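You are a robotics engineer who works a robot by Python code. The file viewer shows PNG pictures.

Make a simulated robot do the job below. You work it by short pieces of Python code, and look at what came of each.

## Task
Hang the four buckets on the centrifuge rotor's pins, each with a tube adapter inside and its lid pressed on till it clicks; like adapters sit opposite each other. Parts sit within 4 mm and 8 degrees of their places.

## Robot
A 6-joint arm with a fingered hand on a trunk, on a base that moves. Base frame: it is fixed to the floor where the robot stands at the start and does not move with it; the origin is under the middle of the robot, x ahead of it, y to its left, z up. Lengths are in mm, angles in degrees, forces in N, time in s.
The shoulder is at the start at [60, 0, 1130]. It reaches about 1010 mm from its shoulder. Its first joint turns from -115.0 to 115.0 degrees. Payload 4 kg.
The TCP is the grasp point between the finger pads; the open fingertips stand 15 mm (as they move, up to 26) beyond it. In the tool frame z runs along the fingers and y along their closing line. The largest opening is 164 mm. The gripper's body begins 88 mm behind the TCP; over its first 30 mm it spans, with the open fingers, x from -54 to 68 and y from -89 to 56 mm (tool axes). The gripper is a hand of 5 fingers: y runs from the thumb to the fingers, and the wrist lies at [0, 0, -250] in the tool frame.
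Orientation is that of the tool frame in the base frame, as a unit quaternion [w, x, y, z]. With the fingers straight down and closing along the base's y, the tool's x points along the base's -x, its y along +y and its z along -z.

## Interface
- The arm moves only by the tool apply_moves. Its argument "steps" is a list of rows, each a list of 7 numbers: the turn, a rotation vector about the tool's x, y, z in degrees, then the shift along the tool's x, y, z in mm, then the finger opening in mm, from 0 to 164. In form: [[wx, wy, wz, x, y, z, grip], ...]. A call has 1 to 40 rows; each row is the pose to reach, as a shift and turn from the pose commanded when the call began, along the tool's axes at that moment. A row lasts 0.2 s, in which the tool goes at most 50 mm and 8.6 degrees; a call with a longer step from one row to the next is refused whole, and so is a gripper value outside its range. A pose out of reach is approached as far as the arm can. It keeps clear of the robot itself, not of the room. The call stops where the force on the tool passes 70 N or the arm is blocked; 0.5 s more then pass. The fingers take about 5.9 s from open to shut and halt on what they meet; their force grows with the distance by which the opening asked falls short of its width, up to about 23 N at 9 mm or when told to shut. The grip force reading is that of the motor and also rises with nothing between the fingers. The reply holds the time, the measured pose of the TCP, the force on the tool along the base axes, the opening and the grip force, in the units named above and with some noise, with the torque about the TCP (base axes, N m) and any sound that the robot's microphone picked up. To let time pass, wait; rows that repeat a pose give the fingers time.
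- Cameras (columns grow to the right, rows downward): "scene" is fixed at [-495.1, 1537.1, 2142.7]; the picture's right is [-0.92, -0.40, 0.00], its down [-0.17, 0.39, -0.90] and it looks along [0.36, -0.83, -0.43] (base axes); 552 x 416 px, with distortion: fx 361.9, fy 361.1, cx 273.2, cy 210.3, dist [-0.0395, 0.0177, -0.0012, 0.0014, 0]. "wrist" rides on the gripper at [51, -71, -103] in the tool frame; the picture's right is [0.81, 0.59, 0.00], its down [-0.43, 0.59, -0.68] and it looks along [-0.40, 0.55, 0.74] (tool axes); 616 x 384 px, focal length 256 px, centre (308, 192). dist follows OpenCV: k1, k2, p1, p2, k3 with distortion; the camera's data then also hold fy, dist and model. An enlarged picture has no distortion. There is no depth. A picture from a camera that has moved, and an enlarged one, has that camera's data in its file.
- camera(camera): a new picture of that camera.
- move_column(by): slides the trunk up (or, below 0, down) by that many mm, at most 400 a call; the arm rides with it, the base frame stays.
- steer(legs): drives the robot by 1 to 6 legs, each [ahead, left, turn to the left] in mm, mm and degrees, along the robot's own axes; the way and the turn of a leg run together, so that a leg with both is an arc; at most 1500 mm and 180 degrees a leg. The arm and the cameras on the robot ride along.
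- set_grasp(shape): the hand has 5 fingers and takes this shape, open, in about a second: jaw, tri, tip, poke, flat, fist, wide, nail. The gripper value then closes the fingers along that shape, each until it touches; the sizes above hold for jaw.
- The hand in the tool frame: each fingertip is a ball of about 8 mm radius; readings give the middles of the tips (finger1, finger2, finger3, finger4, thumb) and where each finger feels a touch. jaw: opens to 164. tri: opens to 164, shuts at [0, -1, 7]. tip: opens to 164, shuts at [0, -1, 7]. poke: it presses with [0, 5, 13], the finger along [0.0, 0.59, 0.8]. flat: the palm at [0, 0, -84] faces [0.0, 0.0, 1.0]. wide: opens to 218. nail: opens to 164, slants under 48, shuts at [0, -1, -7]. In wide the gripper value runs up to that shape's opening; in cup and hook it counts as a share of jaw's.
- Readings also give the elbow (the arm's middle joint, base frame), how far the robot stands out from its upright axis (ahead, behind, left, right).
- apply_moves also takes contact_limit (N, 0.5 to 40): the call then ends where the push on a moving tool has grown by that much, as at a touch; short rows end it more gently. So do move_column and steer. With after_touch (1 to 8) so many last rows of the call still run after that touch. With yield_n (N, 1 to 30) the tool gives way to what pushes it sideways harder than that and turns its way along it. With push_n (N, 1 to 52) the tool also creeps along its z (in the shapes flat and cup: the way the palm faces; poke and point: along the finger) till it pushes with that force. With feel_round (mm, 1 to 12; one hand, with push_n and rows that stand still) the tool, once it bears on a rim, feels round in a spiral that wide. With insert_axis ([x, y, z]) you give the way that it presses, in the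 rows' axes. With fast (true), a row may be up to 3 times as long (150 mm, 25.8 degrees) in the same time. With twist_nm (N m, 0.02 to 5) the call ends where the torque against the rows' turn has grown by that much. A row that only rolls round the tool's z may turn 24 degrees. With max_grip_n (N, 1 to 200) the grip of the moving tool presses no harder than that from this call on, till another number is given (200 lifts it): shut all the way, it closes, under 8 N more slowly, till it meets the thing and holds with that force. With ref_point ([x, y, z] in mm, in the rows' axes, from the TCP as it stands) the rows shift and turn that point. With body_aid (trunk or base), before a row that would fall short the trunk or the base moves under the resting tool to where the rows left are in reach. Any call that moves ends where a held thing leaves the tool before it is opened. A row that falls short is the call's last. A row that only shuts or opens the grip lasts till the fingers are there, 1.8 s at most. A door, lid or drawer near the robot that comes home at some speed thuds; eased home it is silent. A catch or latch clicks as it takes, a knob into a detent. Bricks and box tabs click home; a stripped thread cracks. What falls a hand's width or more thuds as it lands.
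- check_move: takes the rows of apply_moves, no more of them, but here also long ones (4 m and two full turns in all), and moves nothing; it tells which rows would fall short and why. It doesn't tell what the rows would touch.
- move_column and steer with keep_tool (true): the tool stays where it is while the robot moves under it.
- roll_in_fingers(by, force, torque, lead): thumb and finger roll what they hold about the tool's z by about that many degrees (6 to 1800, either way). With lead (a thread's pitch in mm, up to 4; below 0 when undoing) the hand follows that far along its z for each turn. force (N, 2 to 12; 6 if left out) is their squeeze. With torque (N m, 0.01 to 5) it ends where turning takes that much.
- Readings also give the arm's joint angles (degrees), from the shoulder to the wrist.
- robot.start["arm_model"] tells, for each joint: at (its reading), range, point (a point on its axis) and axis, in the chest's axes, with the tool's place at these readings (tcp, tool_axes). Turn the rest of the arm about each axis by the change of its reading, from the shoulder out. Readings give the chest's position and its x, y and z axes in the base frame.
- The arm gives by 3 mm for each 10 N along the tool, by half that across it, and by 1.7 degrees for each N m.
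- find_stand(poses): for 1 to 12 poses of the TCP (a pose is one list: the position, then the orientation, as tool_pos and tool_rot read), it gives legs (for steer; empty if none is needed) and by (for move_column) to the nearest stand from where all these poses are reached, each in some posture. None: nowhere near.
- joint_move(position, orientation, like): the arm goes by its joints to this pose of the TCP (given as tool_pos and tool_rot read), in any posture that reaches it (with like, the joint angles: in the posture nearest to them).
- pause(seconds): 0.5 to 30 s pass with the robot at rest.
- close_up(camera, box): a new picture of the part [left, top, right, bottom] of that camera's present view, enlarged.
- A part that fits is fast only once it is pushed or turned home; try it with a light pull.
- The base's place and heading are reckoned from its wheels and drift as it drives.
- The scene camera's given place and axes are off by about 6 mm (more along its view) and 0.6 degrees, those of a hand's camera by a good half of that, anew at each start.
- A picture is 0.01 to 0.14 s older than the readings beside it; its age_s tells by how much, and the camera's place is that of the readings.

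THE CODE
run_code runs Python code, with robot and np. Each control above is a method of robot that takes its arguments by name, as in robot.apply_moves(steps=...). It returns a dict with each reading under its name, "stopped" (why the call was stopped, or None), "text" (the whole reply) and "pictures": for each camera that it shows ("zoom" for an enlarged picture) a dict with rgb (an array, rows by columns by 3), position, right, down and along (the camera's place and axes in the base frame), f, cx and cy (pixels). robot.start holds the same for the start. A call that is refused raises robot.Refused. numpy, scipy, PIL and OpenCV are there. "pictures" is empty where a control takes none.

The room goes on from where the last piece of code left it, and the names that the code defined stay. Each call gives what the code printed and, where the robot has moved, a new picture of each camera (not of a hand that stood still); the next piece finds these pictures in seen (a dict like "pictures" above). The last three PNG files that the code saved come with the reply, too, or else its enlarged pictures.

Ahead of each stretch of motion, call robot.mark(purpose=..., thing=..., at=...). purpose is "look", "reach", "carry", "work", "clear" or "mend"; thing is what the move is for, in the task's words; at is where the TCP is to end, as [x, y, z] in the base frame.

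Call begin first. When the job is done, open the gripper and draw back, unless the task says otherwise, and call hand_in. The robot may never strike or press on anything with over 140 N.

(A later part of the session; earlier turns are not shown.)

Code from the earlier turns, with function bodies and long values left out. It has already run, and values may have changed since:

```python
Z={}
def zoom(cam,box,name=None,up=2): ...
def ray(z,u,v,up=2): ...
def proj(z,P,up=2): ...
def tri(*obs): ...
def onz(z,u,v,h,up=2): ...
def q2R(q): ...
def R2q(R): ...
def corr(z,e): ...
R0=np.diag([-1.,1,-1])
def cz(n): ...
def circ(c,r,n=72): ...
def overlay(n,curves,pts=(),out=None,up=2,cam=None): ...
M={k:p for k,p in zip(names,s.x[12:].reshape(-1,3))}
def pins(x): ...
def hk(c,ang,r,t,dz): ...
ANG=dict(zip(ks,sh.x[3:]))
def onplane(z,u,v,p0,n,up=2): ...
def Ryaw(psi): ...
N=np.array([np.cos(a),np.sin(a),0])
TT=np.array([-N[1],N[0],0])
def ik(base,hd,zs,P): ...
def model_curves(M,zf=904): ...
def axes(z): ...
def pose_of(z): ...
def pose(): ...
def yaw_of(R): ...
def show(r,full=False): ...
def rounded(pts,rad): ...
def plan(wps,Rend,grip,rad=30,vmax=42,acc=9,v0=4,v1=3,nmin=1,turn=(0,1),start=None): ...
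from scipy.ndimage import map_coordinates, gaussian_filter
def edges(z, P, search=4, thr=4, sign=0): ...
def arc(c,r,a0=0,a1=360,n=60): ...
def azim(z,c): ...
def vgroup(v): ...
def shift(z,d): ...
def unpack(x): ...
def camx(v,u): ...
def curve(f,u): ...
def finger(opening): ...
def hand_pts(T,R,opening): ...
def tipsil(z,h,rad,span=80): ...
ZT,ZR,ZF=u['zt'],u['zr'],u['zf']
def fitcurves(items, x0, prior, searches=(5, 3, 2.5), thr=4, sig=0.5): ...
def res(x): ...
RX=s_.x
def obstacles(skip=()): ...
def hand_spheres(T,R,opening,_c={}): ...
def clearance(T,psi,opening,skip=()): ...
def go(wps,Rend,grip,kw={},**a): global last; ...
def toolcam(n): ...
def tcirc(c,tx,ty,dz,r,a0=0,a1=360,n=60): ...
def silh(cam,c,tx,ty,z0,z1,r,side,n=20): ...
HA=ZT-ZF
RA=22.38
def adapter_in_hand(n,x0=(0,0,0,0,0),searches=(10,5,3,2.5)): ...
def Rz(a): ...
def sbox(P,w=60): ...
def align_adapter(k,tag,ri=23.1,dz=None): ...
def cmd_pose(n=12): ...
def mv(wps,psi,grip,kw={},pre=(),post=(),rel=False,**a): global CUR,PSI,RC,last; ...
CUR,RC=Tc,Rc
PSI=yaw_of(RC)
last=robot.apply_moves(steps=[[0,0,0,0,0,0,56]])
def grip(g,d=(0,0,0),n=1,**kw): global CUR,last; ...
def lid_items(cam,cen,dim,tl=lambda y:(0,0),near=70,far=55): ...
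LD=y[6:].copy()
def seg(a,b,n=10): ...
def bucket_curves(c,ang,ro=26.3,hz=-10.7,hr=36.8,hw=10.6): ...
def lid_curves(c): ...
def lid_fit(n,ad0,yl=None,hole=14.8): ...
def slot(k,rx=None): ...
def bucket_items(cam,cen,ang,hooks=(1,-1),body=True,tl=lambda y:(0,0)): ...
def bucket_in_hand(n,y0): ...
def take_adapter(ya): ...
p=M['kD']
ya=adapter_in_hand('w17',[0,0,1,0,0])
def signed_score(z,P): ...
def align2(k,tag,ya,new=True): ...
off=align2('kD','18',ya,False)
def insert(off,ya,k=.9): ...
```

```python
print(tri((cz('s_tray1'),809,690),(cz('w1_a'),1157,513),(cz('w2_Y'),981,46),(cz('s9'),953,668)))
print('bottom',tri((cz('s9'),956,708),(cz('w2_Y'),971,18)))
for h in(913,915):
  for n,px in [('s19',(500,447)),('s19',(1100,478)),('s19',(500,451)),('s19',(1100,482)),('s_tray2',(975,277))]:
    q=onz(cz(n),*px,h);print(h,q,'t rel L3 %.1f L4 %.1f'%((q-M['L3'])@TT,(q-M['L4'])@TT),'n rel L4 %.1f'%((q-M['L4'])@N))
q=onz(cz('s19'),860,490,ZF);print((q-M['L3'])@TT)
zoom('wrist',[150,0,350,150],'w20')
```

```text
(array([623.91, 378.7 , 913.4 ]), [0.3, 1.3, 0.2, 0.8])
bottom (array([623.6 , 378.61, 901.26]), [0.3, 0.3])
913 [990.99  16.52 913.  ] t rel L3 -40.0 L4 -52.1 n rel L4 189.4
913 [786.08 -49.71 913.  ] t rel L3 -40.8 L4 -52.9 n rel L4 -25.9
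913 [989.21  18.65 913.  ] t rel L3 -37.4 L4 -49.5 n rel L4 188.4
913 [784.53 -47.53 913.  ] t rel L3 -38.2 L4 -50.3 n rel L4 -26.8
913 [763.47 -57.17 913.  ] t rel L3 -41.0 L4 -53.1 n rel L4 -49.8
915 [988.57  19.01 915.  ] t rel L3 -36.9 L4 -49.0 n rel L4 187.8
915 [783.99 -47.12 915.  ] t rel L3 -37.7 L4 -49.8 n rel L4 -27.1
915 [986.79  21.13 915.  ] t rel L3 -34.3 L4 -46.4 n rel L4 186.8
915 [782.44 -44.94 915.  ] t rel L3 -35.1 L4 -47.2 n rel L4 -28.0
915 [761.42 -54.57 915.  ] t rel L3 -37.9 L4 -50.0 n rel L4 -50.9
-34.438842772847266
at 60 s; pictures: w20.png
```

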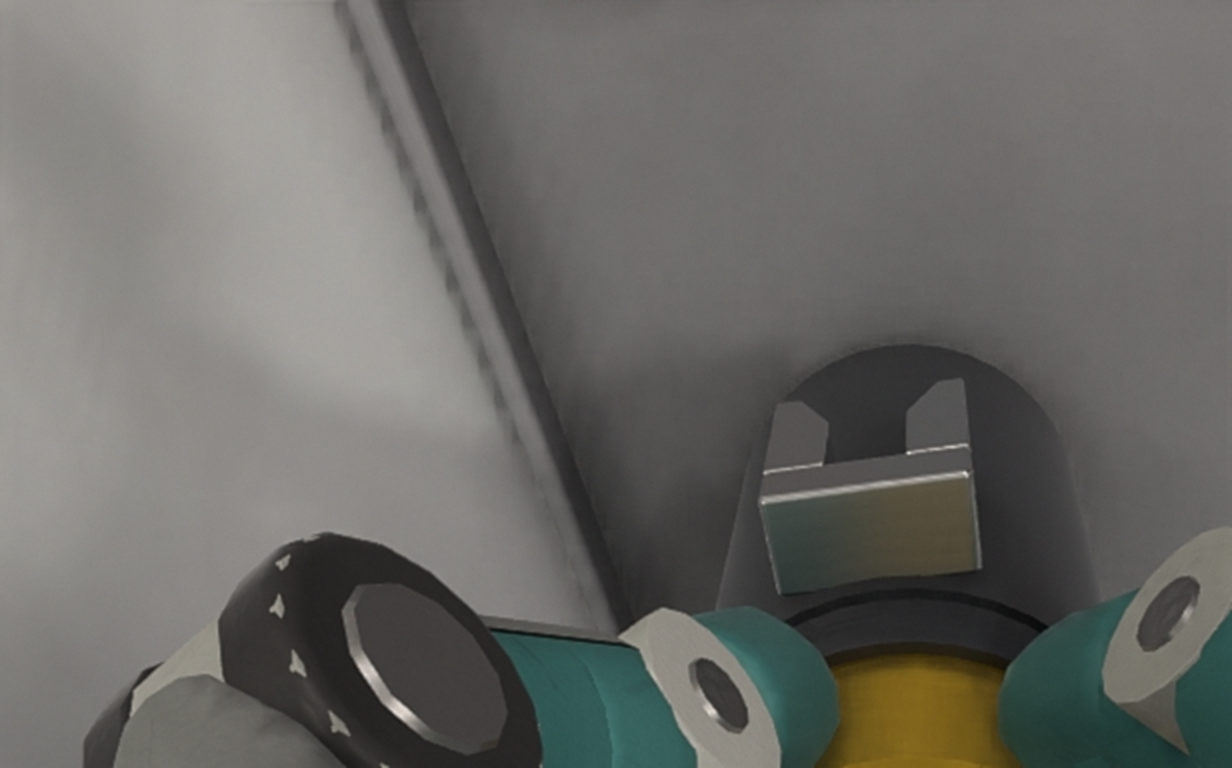

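```python
robot.mark(purpose='clear',thing='yellow tube adapter',at=list(map(float,CUR)))
grip(56)
p=M['L3']
robot.mark(purpose='reach',thing='lid',at=[float(p[0]),float(p[1]),931])
mv([[CUR[0],CUR[1],1042],[p[0],p[1],1042],[p[0],p[1],954]],-50,70,rad=[20,22],vmax=30,acc=7,v1=2,turn=(0,.6))
def lid_free(n,z0):
    c=toolcam(n)
    if '_o' not in c:
        g=c['rgb'].astype(float);c['_o']=gaussian_filter(g[...,0]-g[...,2],1)
    best=(-1e9,)
    for dx in np.arange(-8,8.1,.5):
        for dy in np.arange(-8,8.1,.5):
            p=proj(c,arc([dx,dy,z0+2.7],29.2,234-85,234+85,30),1);best=max(best,(map_coordinates(c['_o'],[p[:,1]-.5,p[:,0]-.5],order=1).mean(),dx,dy))
    it=lid_items(c,lambda y:y[:3],lambda y:LD)
    y,sd,ne=fitcurves(it,np.array([best[1],best[2],z0]),np.array([3,3,2.]),(6,4,3,2),thr=1.0);print('lid',y,sd,ne,best)
    overlay(n,[f(y) for c_,f,w in it],cam=c);return y
zoom('wrist',[208,65,408,235],'w21');yl=lid_free('w21',ZF-pose()[0][2])
zoom('scene',sbox([900,30,950],55),'s21')
```

```text
clock: 60.9
tool_pos: [984.0, 70.9, 1009.9]
wrist_force: [0.2, -0.9, 0.6]
mean force: [0.16, 0.16, -0.55]
moment: [0.01, 0.01, -0.02]
opening: 55.1
grip_force: 0.0
fingertips: [[33.9, -10.9, 5.7], [21.1, 29.2, 7.4], [-21.0, 28.1, 6.2], [-33.7, -11.3, 6.5], [-0.5, -36.1, 7.0]]
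joint angles: [22.3, 64.9, 0.0, 57.2, 0.0, 57.8, -47.0]
joints allow a turn about the tool's z of: [220.0, -120.0]
=> T [ 981.59   70.68 1010.27] yaw -47.89 tilt [ 0.11 -0.03] stopped None
11 rows
clock: 63.5
tool_pos: [882.1, 22.2, 953.0]
wrist_force: [0.6, 0.6, -0.9]
moment: [-0.05, 0.0, 0.01]
opening: 69.4
grip_force: 0.1
fingertips: [[40.3, -13.1, 5.9], [25.5, 35.0, 6.8], [-25.0, 35.2, 7.0], [-41.0, -13.5, 6.3], [-0.8, -42.7, 7.3]]
joint angles: [27.7, 56.8, 0.0, 83.5, 0.1, 39.4, -50.5]
joints allow a turn about the tool's z of: [220.0, -120.0]
=> T [880.81  20.5  951.9 ] yaw -49.79 tilt [ 0.2  -0.03] stopped None
lid [ -1.85   0.04 -46.81] [0.04 0.05 0.08] [22, 17, 23, 22, 35] (np.float64(39.873939405119636), np.float64(-1.5), np.float64(0.5))
at 64 s; pictures: scene, wrist, w21.png, o_w21.png, s21.png
```

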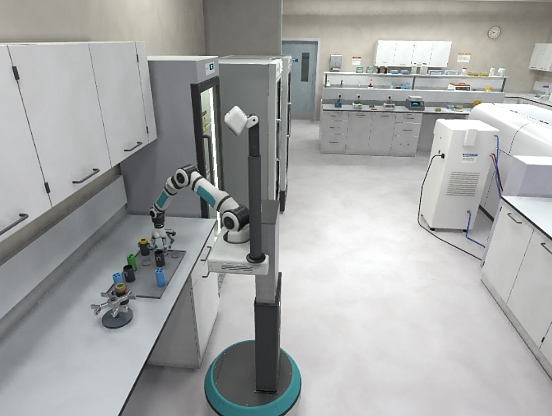

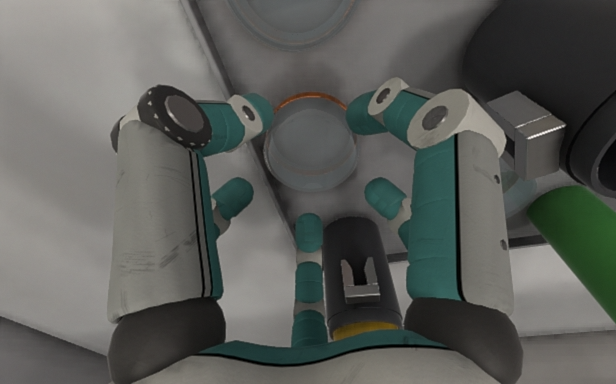

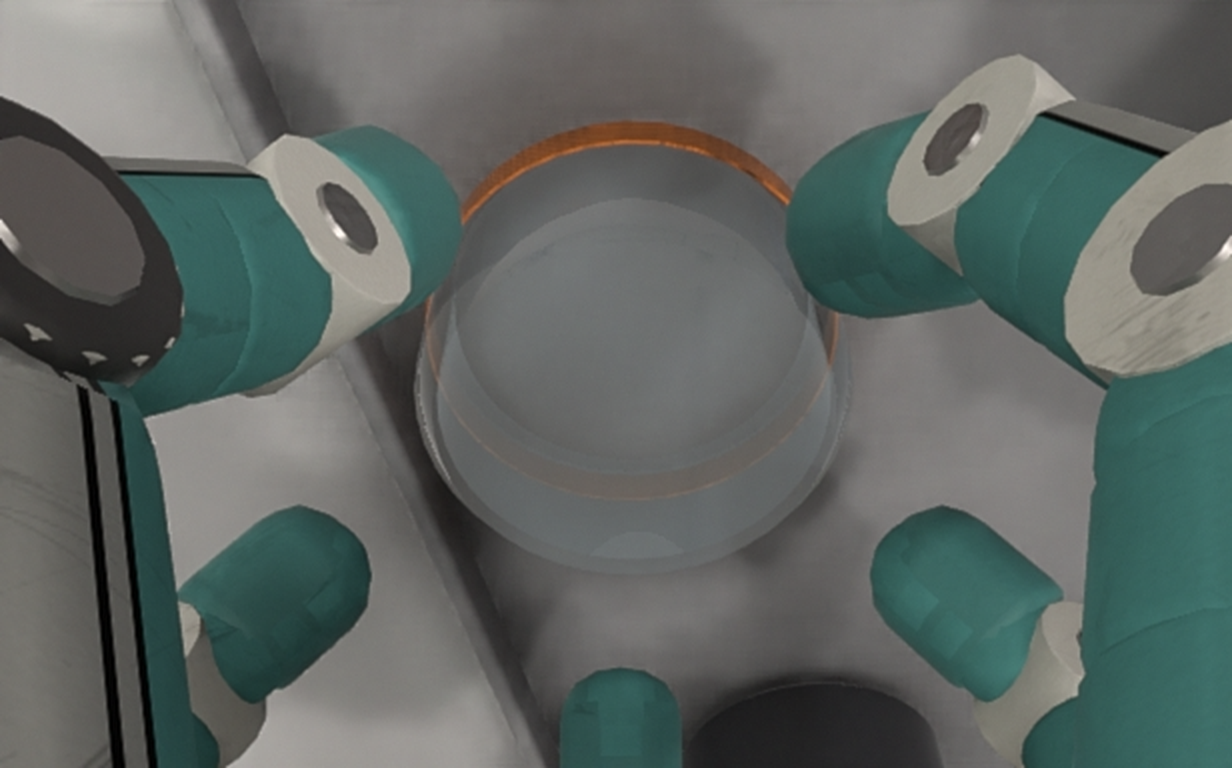

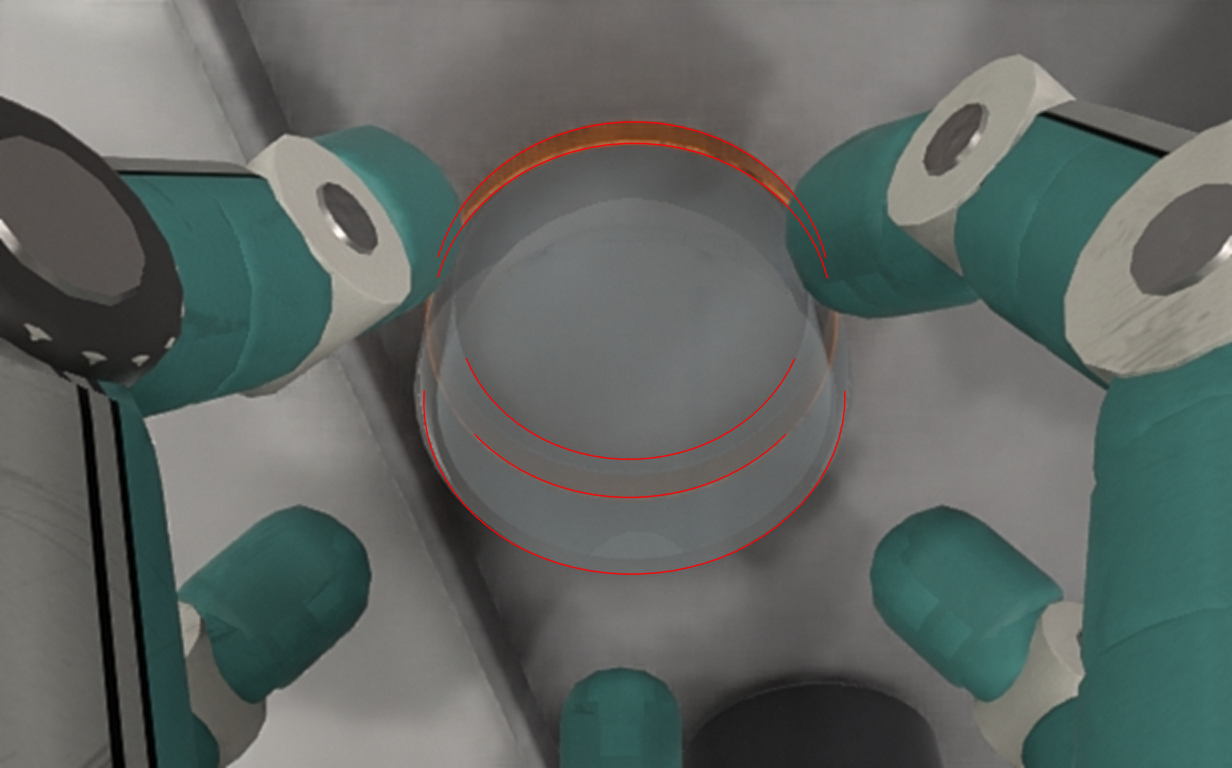

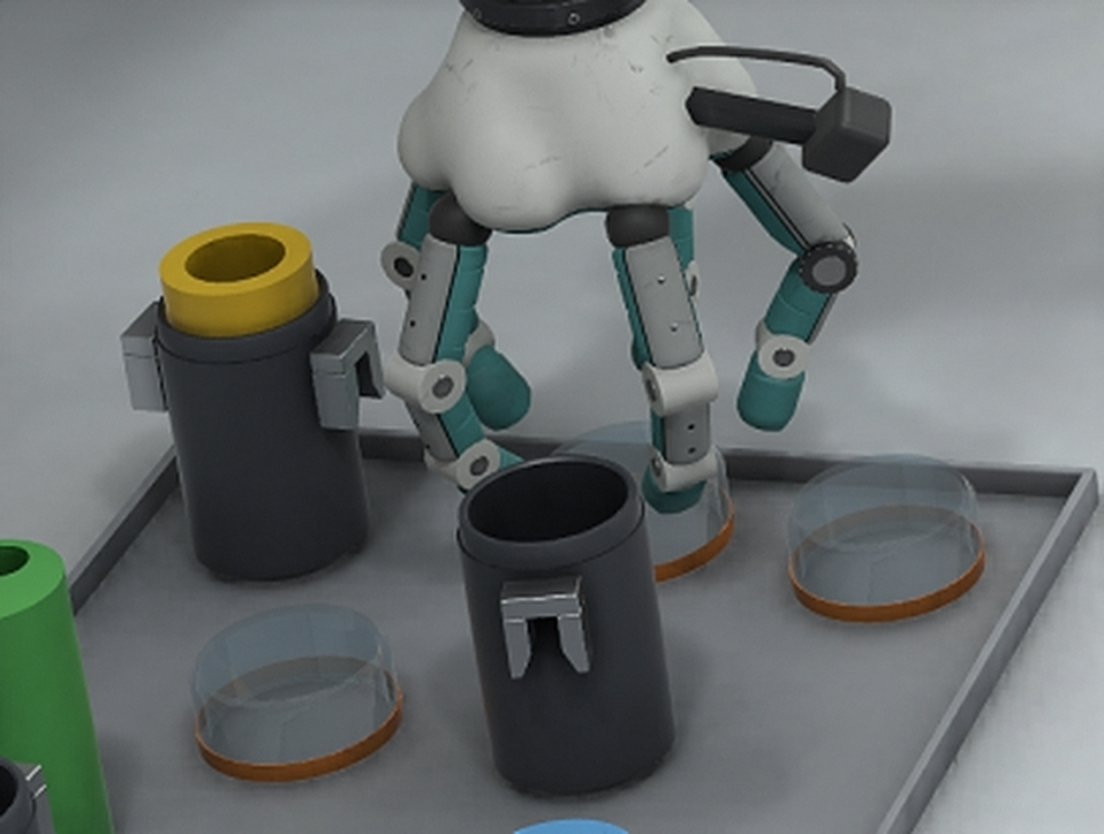

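```python
def take_lid(yl,depth):
    d=Rz(PSI)@[yl[0]+.3,yl[1]+.2,0]*.8
    mv([d+[0,0,-6],d+[0,0,yl[2]+depth]],None,70,rel=True,rad=3,vmax=5,acc=1.5,v0=3,v1=1.5,kw=dict(contact_limit=4))
    assert not last['stopped']
    grip(30,n=2,max_grip_n=200)
    assert 48<last['opening']<62
take_lid(yl,24.2)
p=M['kD']+[.6,1,0]
robot.mark(purpose='carry',thing='lid',at=[float(p[0]),float(p[1]),1032])
mv([[CUR[0],CUR[1],1053],[p[0],p[1],1053],[p[0],p[1],1033]],None,30,rad=[35,16],v1=2)
zoom('wrist',[208,65,408,235],'w22');zoom('scene',sbox(M['kD'],50),'s22')
y=lid_fit('w22',[0,0,1006.8-pose()[0][2]],[-.4,-.4,-23,0,0])
```

```text
6 rows
clock: 65.2
tool_pos: [880.1, 23.3, 930.4]
wrist_force: [-0.5, -0.6, 0.6]
moment: [0.03, -0.04, 0.01]
opening: 69.4
grip_force: 0.1
fingertips: [[40.3, -13.1, 5.9], [25.5, 35.0, 6.8], [-25.0, 35.2, 7.0], [-41.0, -13.5, 6.3], [-0.8, -42.7, 7.3]]
joint angles: [27.6, 59.3, 0.0, 82.6, 0.0, 37.8, -50.4]
joints allow a turn about the tool's z of: [220.0, -120.0]
=> T [880.54  22.15 930.82] yaw -49.79 tilt [ 0.22 -0.06] stopped None
clock: 66.5
tool_pos: [880.2, 23.3, 930.5]
wrist_force: [-0.7, -0.1, -1.1]
mean force: [-0.06, 0.02, 0.64]
moment: [-0.02, 0.04, -0.01]
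opening: 51.8
grip_force: 23.4
fingertips: [[32.6, -10.4, 5.6], [20.1, 26.6, 5.3], [-19.9, 26.8, 6.4], [-32.2, -11.4, 6.7], [0.0, -32.7, 6.5]]
touch: [[28.3, -9.0, 6.3], [16.9, 23.0, 5.7], [-16.6, 23.1, 5.4], [-27.2, -9.2, 5.8], [0.7, -28.8, 5.7]]
joint angles: [27.6, 59.3, 0.0, 82.6, 0.1, 37.8, -50.4]
joints allow a turn about the tool's z of: [220.0, -120.0]
=> T [880.57  22.05 930.95] yaw -49.79 tilt [ 0.23 -0.06] stopped None
10 rows
clock: 69.0
tool_pos: [982.2, 71.0, 1031.3]
wrist_force: [-0.3, 0.3, 0.9]
moment: [-0.01, -0.01, 0.0]
opening: 52.0
grip_force: 22.6
fingertips: [[32.6, -10.4, 5.6], [20.1, 26.6, 5.3], [-19.9, 26.8, 6.4], [-31.5, -10.7, 5.1], [0.2, -34.5, 6.6]]
touch: [[28.1, -9.9, 5.7], [17.0, 22.4, 5.7], [-17.0, 22.7, 5.5], [-27.1, -9.1, 6.4], [1.3, -29.4, 5.8]]
joint angles: [22.4, 62.7, 0.0, 58.2, 0.0, 58.9, -45.1]
joints allow a turn about the tool's z of: [210.0, -120.0]
=> T [ 982.09   69.93 1030.59] yaw -49.79 tilt [ 0.19 -0.02] stopped None
lid [ -0.4   -0.4  -23.5   -0.15  -0.03] adapter [  0.64   0.03 -23.63] [30, 30, 30, 20, 35, 49, 60]
at 69 s; pictures: scene, wrist, w22.png, s22.png, o_w22.png
```

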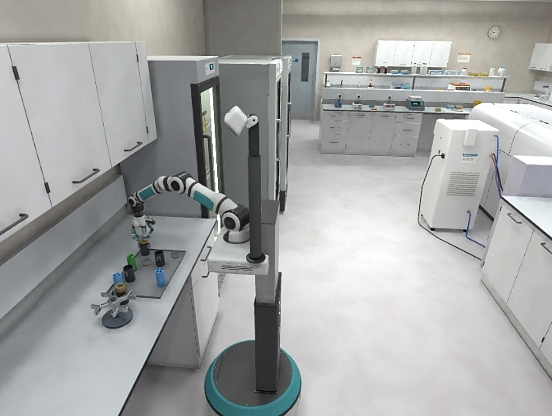

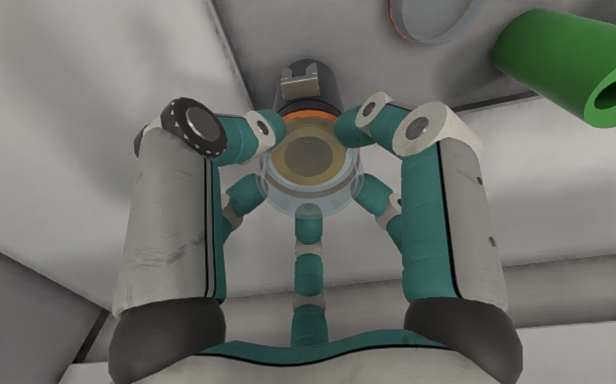

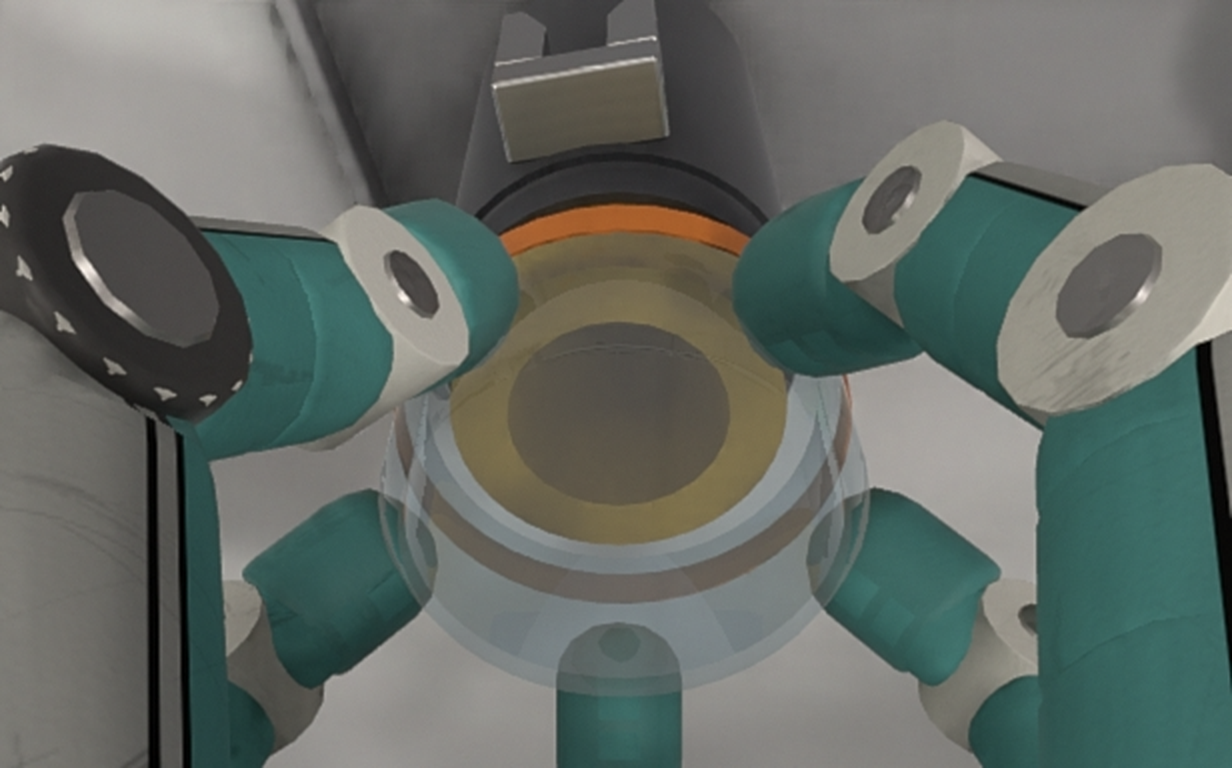

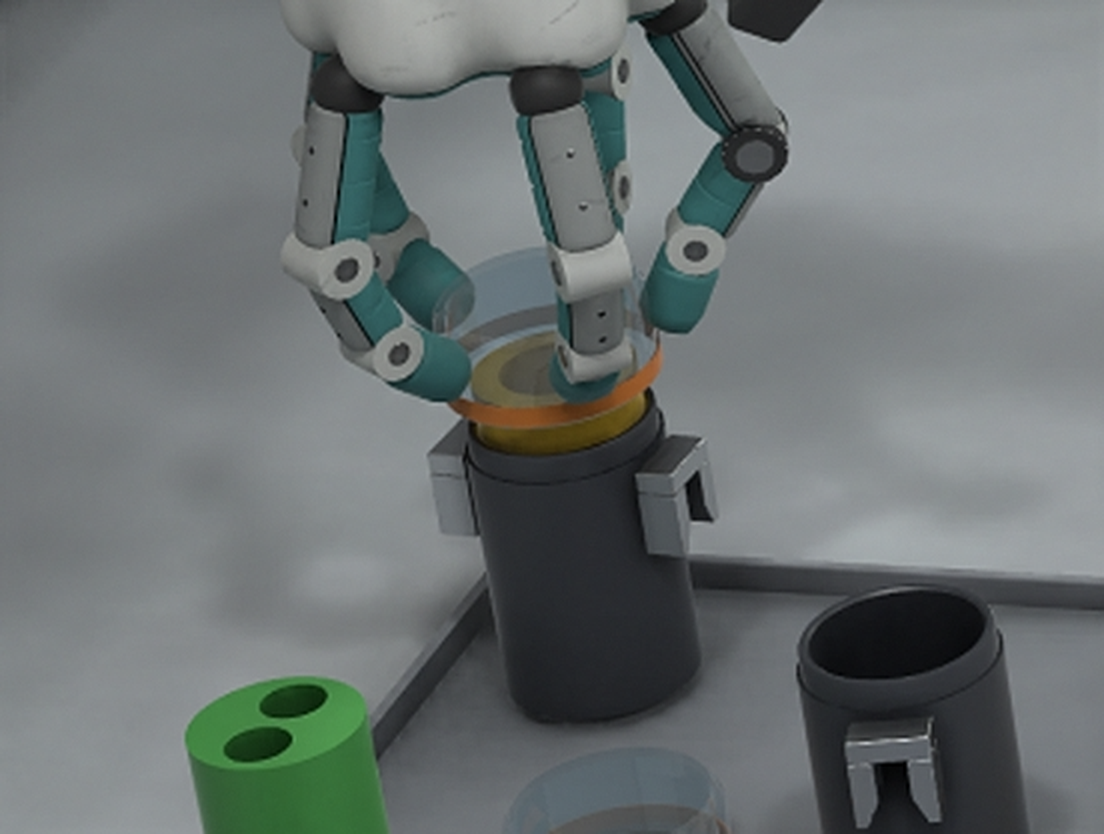

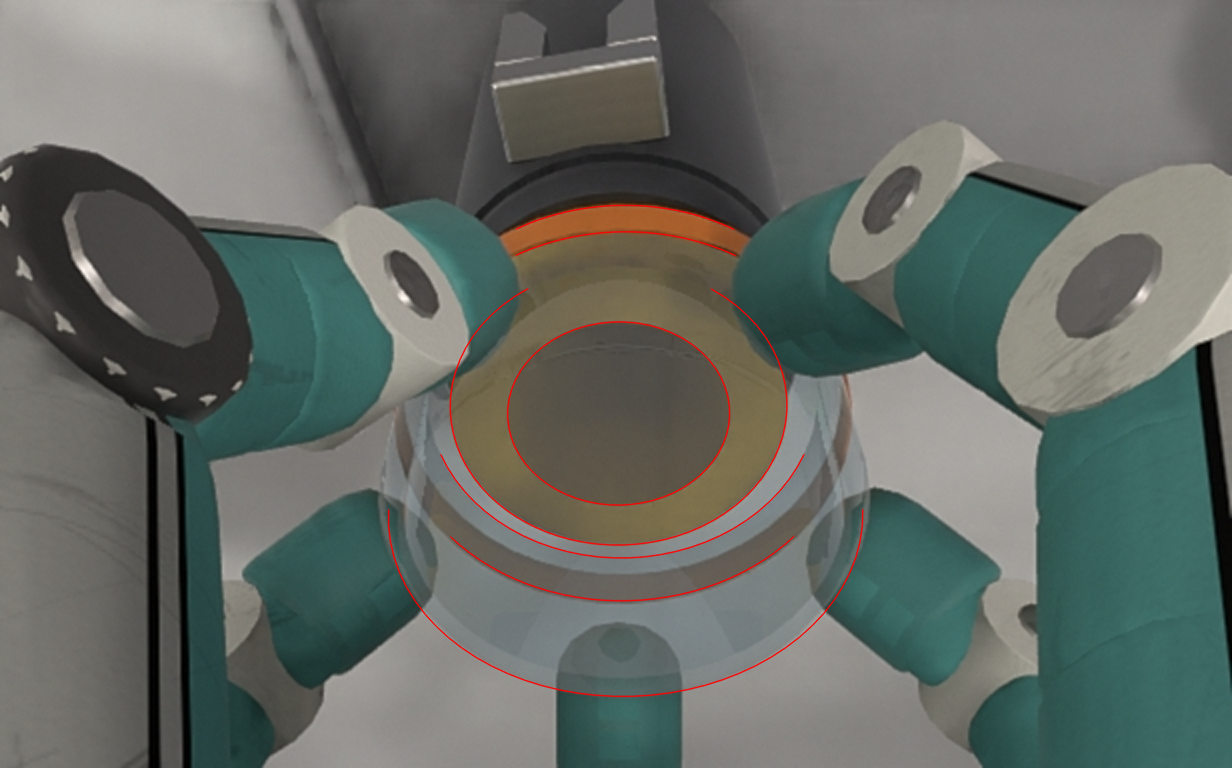

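```python
def press_lid(dH,dz):
    d=Rz(PSI)@[dH[0],dH[1],0]
    robot.mark(purpose='work',thing='lid',at=list(map(float,CUR+d+[0,0,-dz])))
    mv([d+[0,0,-5],d+[0,0,-dz-4.5]],None,30,kw=dict(contact_limit=8),rel=True,rad=3,vmax=3,acc=.6,v0=2,v1=1)
    return 'snap' in last['text'] or 'click' in last['text']
def pull():
    mv([[0,0,8]],None,30,rel=True,vmax=3,acc=1,v0=1.5,v1=1.5,post=[30,30])
ok=press_lid((.5,-.15),19.8-(y[7]-y[2]))
if ok: pull()
zoom('wrist',[208,65,408,235],'w23');zoom('scene',sbox(M['kD'],50),'s23')
y2=lid_fit('w23',[0,0,y[2]+19.8],y[:5])
```

```text
10 rows
clock: 71.2
tool_pos: [981.8, 69.6, 1012.0]
wrist_force: [-0.6, 0.4, 6.3]
moment: [0.06, 0.07, 0.02]
opening: 52.2
grip_force: 23.1
fingertips: [[32.3, -10.6, 6.0], [20.1, 26.6, 5.3], [-18.8, 26.9, 6.2], [-31.1, -10.5, 6.2], [0.2, -34.5, 6.6]]
touch: [[27.8, -10.0, 5.3], [17.9, 23.4, 5.9], [-16.5, 22.6, 6.1], [-27.5, -8.6, 5.7], [1.3, -28.8, 6.1]]
joint angles: [22.4, 65.0, 0.0, 57.0, 0.0, 57.9, -45.2]
joints allow a turn about the tool's z of: [210.0, -120.0]
heard: snap
=> T [ 982.58   67.56 1010.09] yaw -49.83 tilt [ 0.12 -0.02] stopped None
6 rows
clock: 72.7
tool_pos: [982.2, 69.7, 1014.3]
wrist_force: [-0.3, -0.1, -2.6]
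mean force: [0.34, -0.05, -3.34]
moment: [-0.01, 0.03, -0.04]
opening: 52.2
grip_force: 23.2
fingertips: [[32.3, -10.6, 6.0], [20.1, 26.6, 5.3], [-20.5, 26.9, 6.6], [-31.2, -10.9, 6.3], [0.2, -34.5, 6.6]]
touch: [[27.9, -10.0, 6.2], [17.8, 22.4, 5.5], [-17.4, 23.0, 6.1], [-27.3, -10.5, 5.8], [0.3, -28.7, 5.8]]
joint angles: [22.5, 64.2, 0.0, 57.8, 0.0, 57.7, -45.2]
joints allow a turn about the tool's z of: [210.0, -120.0]
=> T [ 980.88   69.71 1013.47] yaw -49.82 tilt [0.24 0.06] stopped None
lid [ -0.25  -0.36 -23.95  -1.02  -0.06] adapter [ 0.34  0.06 -3.86] [30, 29, 2, 8, 36, 59, 60]
at 73 s; pictures: scene, wrist, w23.png, s23.png, o_w23.png
```

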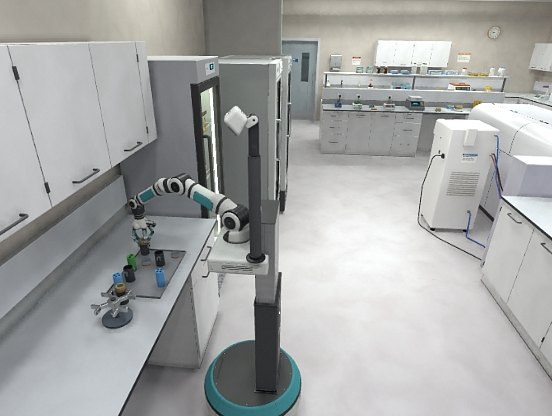

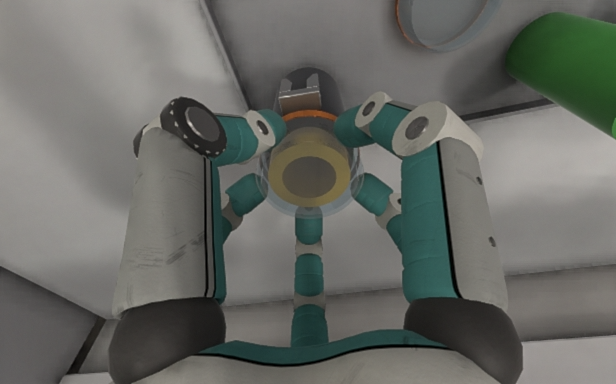

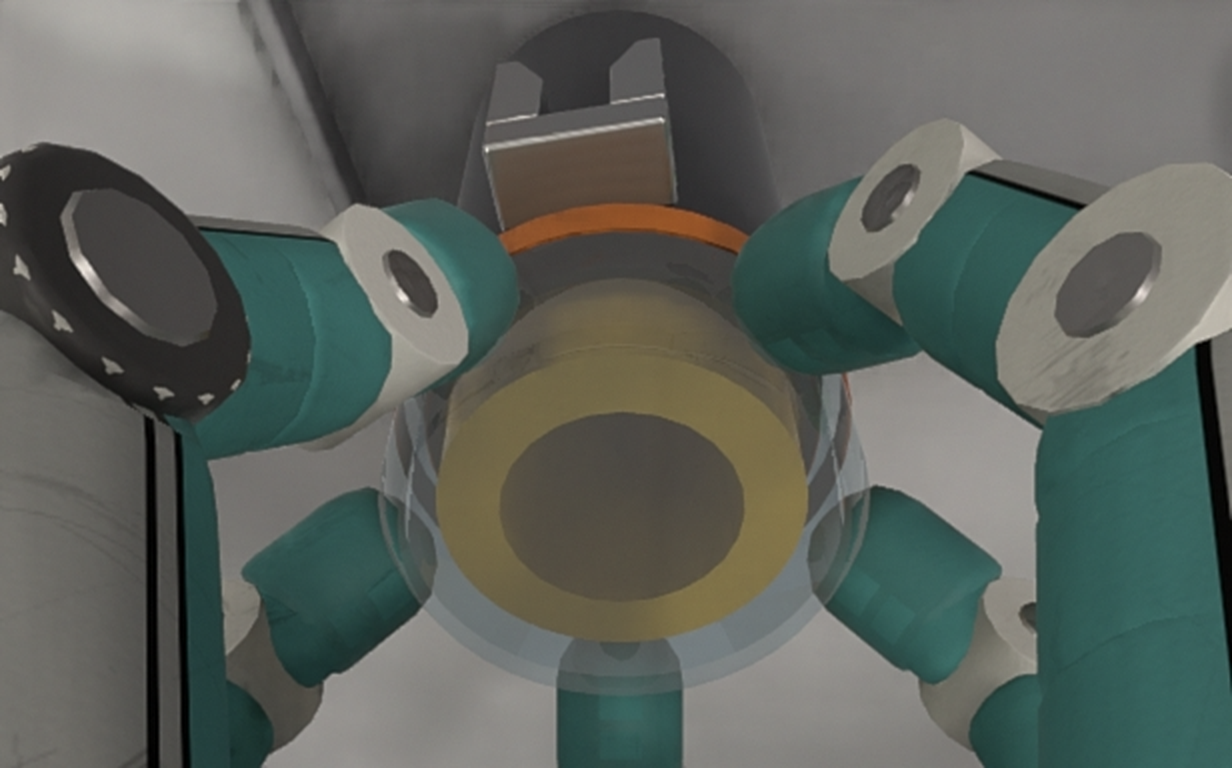

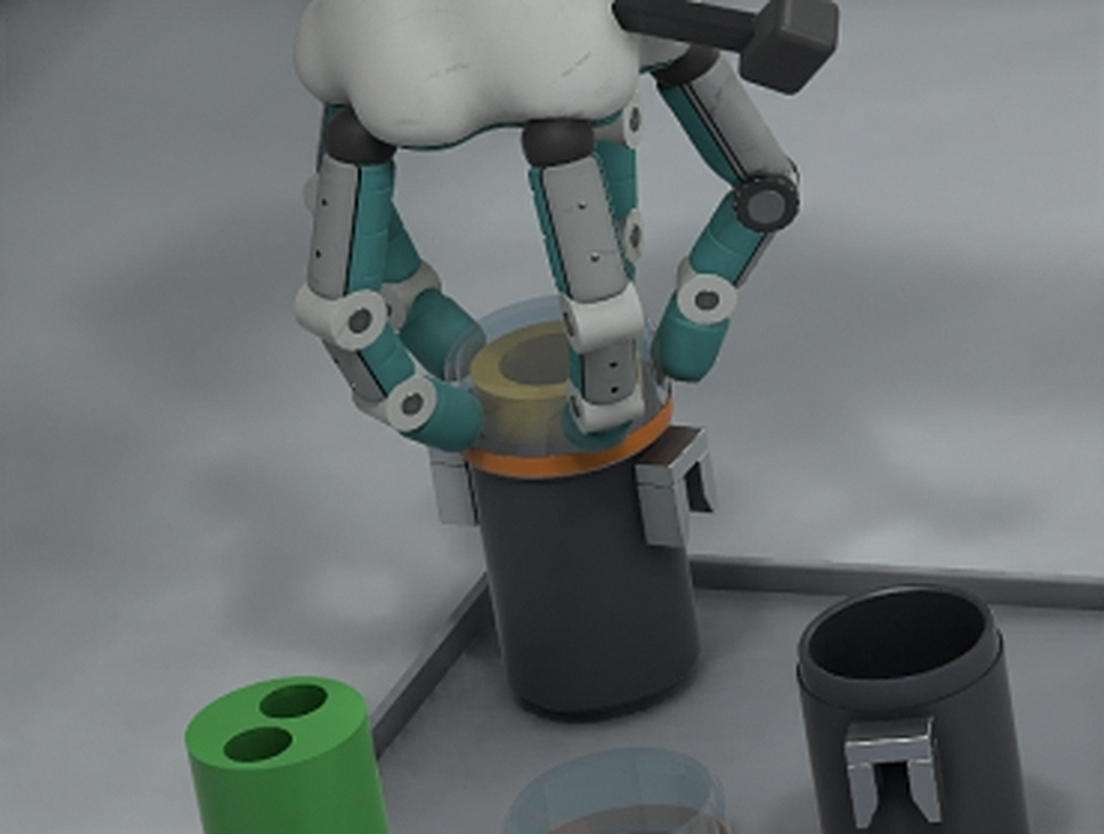

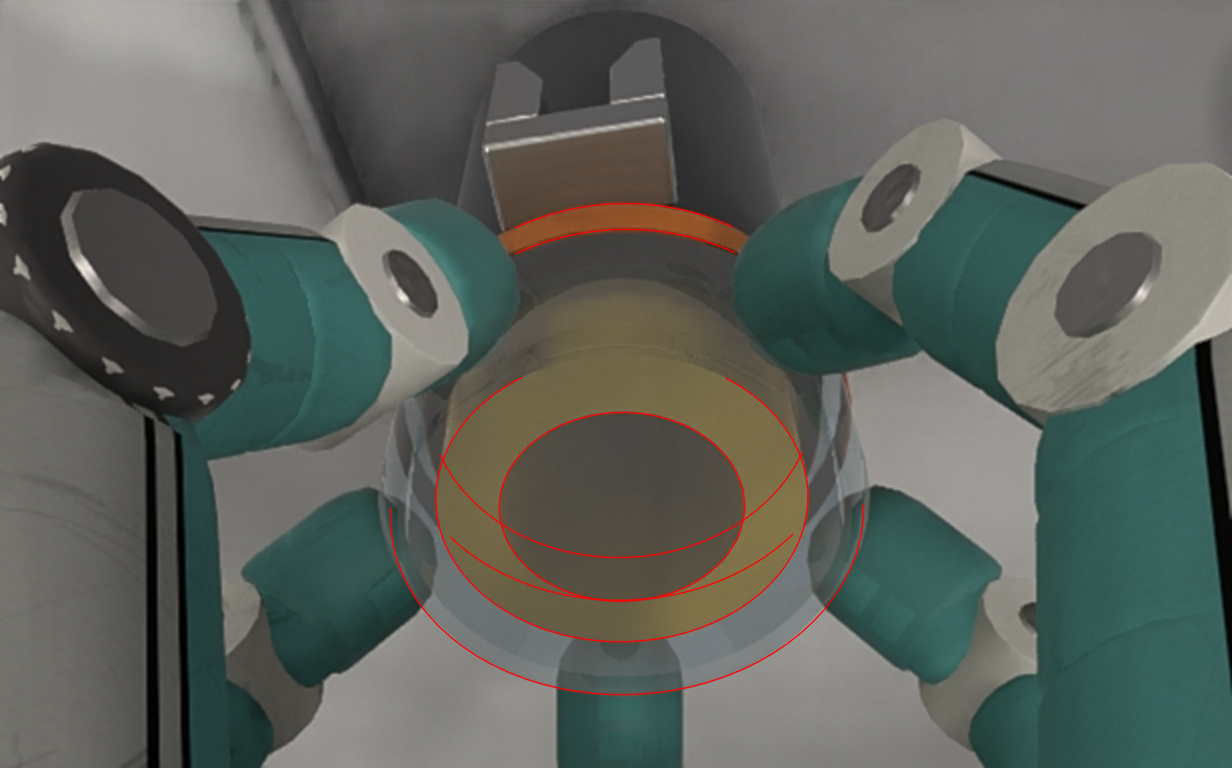

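```python
zoom('wrist',[228,45,388,145],'w24');YB=bucket_in_hand('w24',[-.2,-.3,-17,ANG['kD']-180-PSI,0,0])
S,ax=slot(2);ax-=180;print(S,ax)
psi=ax-(YB[3]+.3)
robot.mark(purpose='carry',thing='bucket',at=[float(S[0]),float(S[1]),1044])
g=S+[1,1,0]
wps=[[CUR[0],CUR[1],1138],[800,444,1172],[g[0],g[1],1172],[g[0],g[1],1120.5]];a=dict(rad=[65,100,48],vmax=40,acc=6,v1=2,turn=(.15,.9))
rows,W=plan(wps,psi,30,start=(CUR,RC),**a);t=robot.check_move(steps=rows)['text'];print(t)
assert t.startswith('every row')
mv(wps,psi,30,**a)
for k in('kD','Y2','L3'):M.pop(k)
zoom('wrist',[228,35,388,135],'w25');zoom('scene',sbox(S+[10,-30,25],70),'s25')
overlay('w25',[],pins(RX));overlay('s25',[],pins(RX))
```

```text
bucket in hand [ -0.67  -0.94 -15.96  62.84  -0.09   0.06] [0.05 0.06 0.16 0.06 0.03 0.03]
[ 696.12  656.63 1005.38] 16.739342798738022
every row is in reach
fingertips at the last pose, as now bent (base frame): [[667.0, 673.0, 1114.0], [703.0, 690.0, 1114.0], [730.0, 661.0, 1114.0], [710.0, 627.0, 1114.0], [672.0, 634.0, 1114.0]]
26 rows
clock: 78.4
tool_pos: [695.0, 658.5, 1119.7]
wrist_force: [-0.1, -0.9, -3.7]
moment: [-0.03, -0.03, 0.02]
opening: 52.2
grip_force: 23.1
fingertips: [[32.3, -10.6, 6.0], [20.1, 26.6, 5.3], [-20.5, 26.9, 6.6], [-31.2, -10.9, 6.3], [0.2, -34.5, 6.6]]
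touch: [[28.3, -9.2, 6.5], [18.4, 23.5, 5.5], [-16.1, 22.4, 6.9], [-27.0, -9.3, 6.1], [1.0, -28.3, 6.0]]
joint angles: [-34.4, 49.0, 0.0, 69.5, 0.1, 61.2, 8.2]
joints allow a turn about the tool's z of: [160.0, -180.0]
=> T [ 695.34  657.18 1120.05] yaw -46.36 tilt [0.02 0.12] stopped None
at 78 s; pictures: scene, wrist, s25.png, o_w25.png, o_s25.png
```

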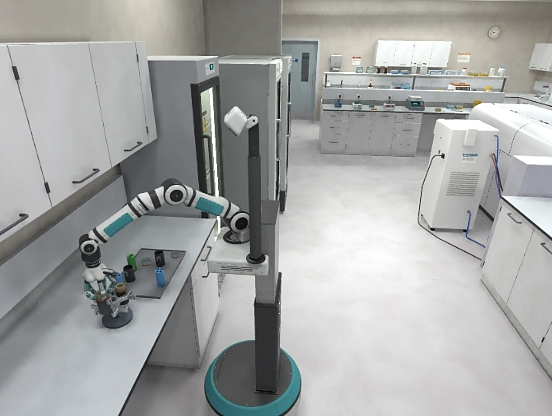

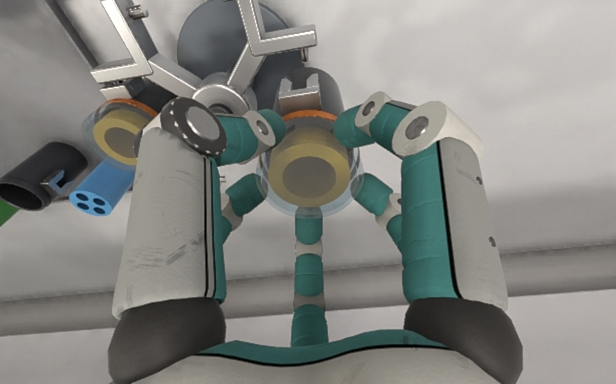

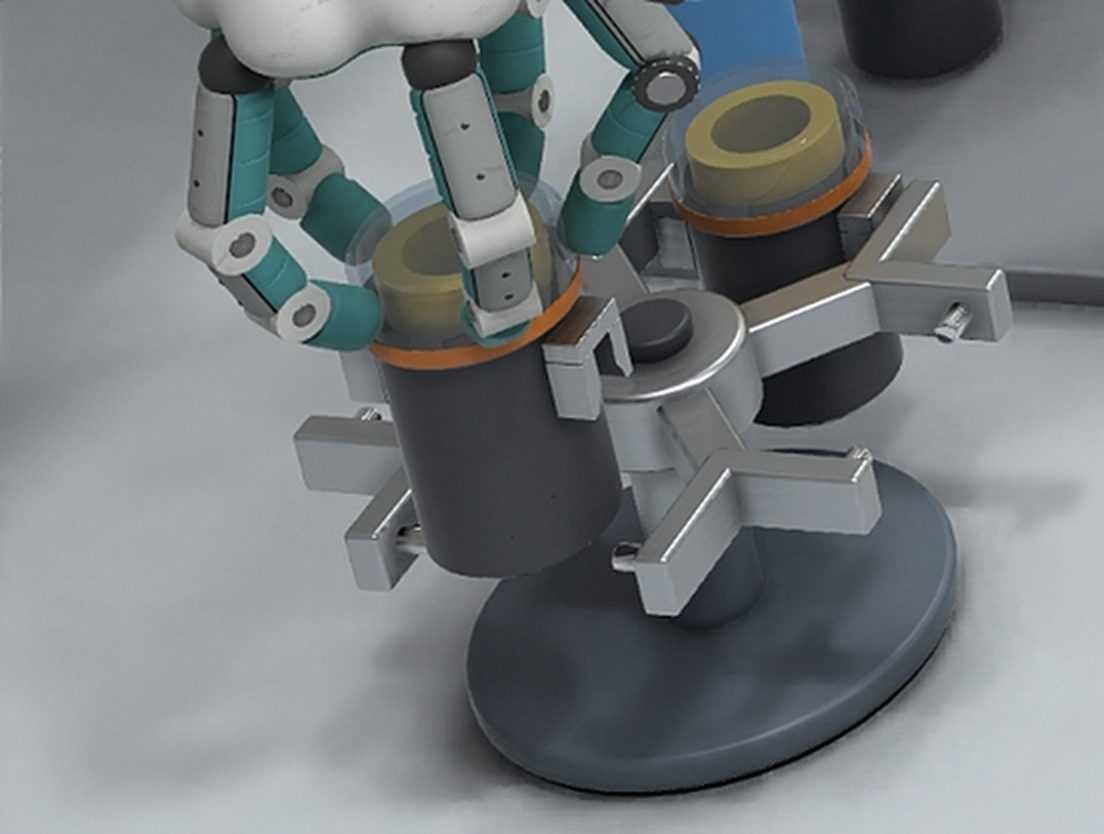

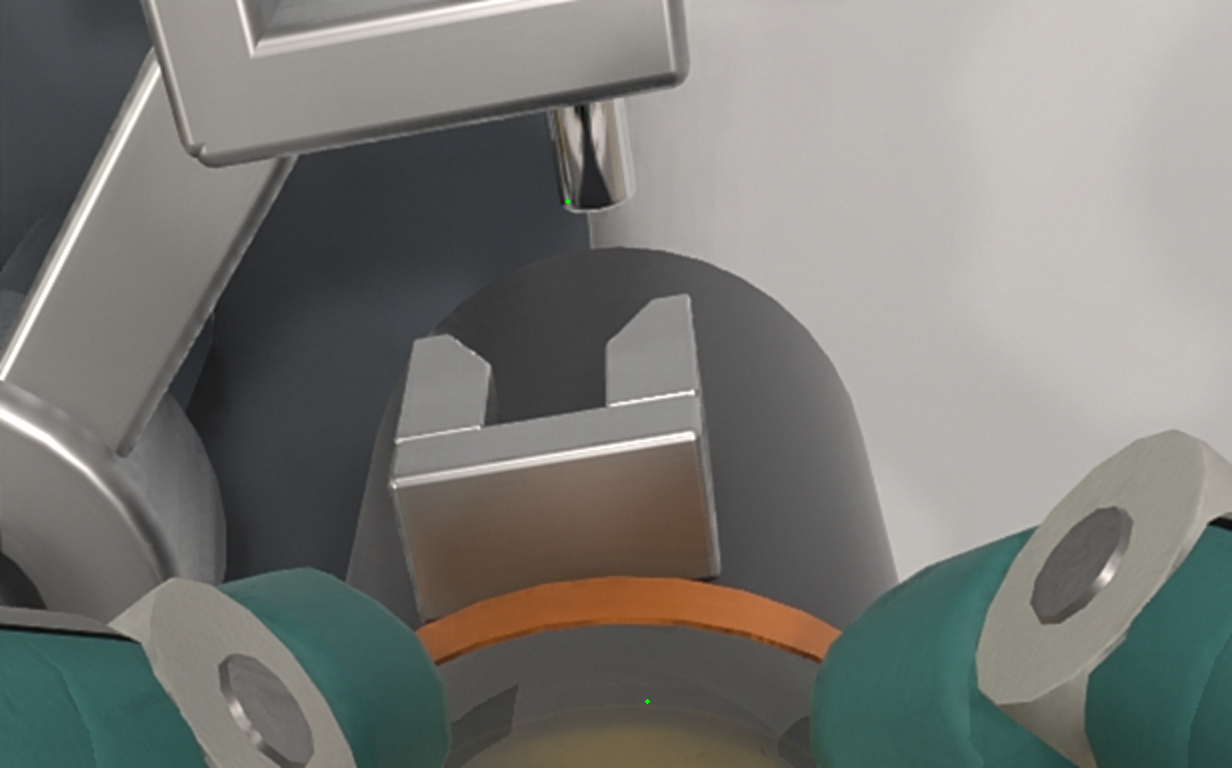

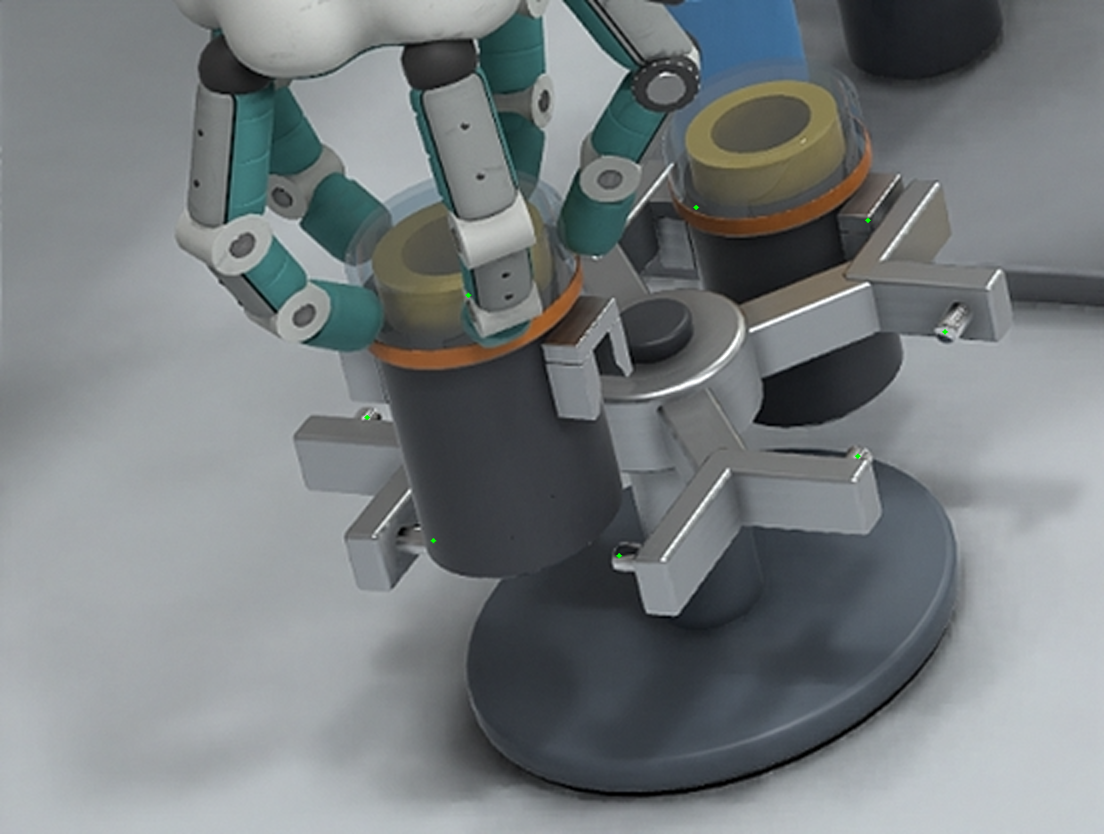

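```python
def hang_offsets(wn,sn,pxs,YB0):
    YB=bucket_in_hand(wn,YB0)
    c=toolcam(wn);T,R=pose()
    a=np.radians(YB[3]);e=np.array([np.cos(a),np.sin(a),0]);t=np.array([-e[1],e[0],0])
    print('bucket heading',YB[3]+yaw_of(R),'pins',ax)
    for px,z_ in pxs:
        q=onz(c,*px,z_-T[2])-YB[:3];print(px,'along',round(q@e,2),'across',round(q@t,2))
    cs=cz(sn)
    it=bucket_items(cs,lambda y:y[:3],lambda y:y[3])
    it+=[(cs,lambda y:arc(y[:3]+[0,0,-6.7],LD[0],azim(cs,y[:3])-60,azim(cs,y[:3])+40,30),1)]
    y,sd,ne=fitcurves(it,np.array([T[0]-1,T[1]-.5,T[2]+YB[2],ax]),np.array([3,3,.05,3]),(8,6,4,3,2),thr=1.5);print(y,sd)
    overlay(sn,[f(y) for c_,f,w in it],pins(RX))
    v=(y[:3]-cs['position']);v=v/-v[2]
    print('scene: slot minus bucket, along/across',(Rz(-ax)@(S-y[:3]))[:2],'per mm lower',(Rz(-ax)@-v)[:2])
    return YB
YB=hang_offsets('w25','s25',[((598,201),1005.4),((562,208),1005.4),((635,194),1005.4),((680,80),1014.5),((215,161),1014.5)],[-.3,-.4,-16.8,63,0,0])
```

```text
bucket in hand [ -0.71  -0.79 -16.14  63.25   0.05  -0.05] [0.06 0.07 0.19 0.06 0.03 0.03]
bucket heading 16.88381435656889 pins 16.739342798738022
(598, 201) along -26.73 across 1.87
(562, 208) along -26.66 across -1.9
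(635, 194) along -26.79 across 5.72
(680, 80) along -38.54 across 11.69
(215, 161) along -38.68 across -33.84
[ 692.78  656.69 1103.91   16.99] [0.09 0.07 0.05 0.16]
scene: slot minus bucket, along/across [ 3.19 -1.02] per mm lower [-0.85  1.14]
at 78 s; pictures: o_w25.png, o_s25.png
```

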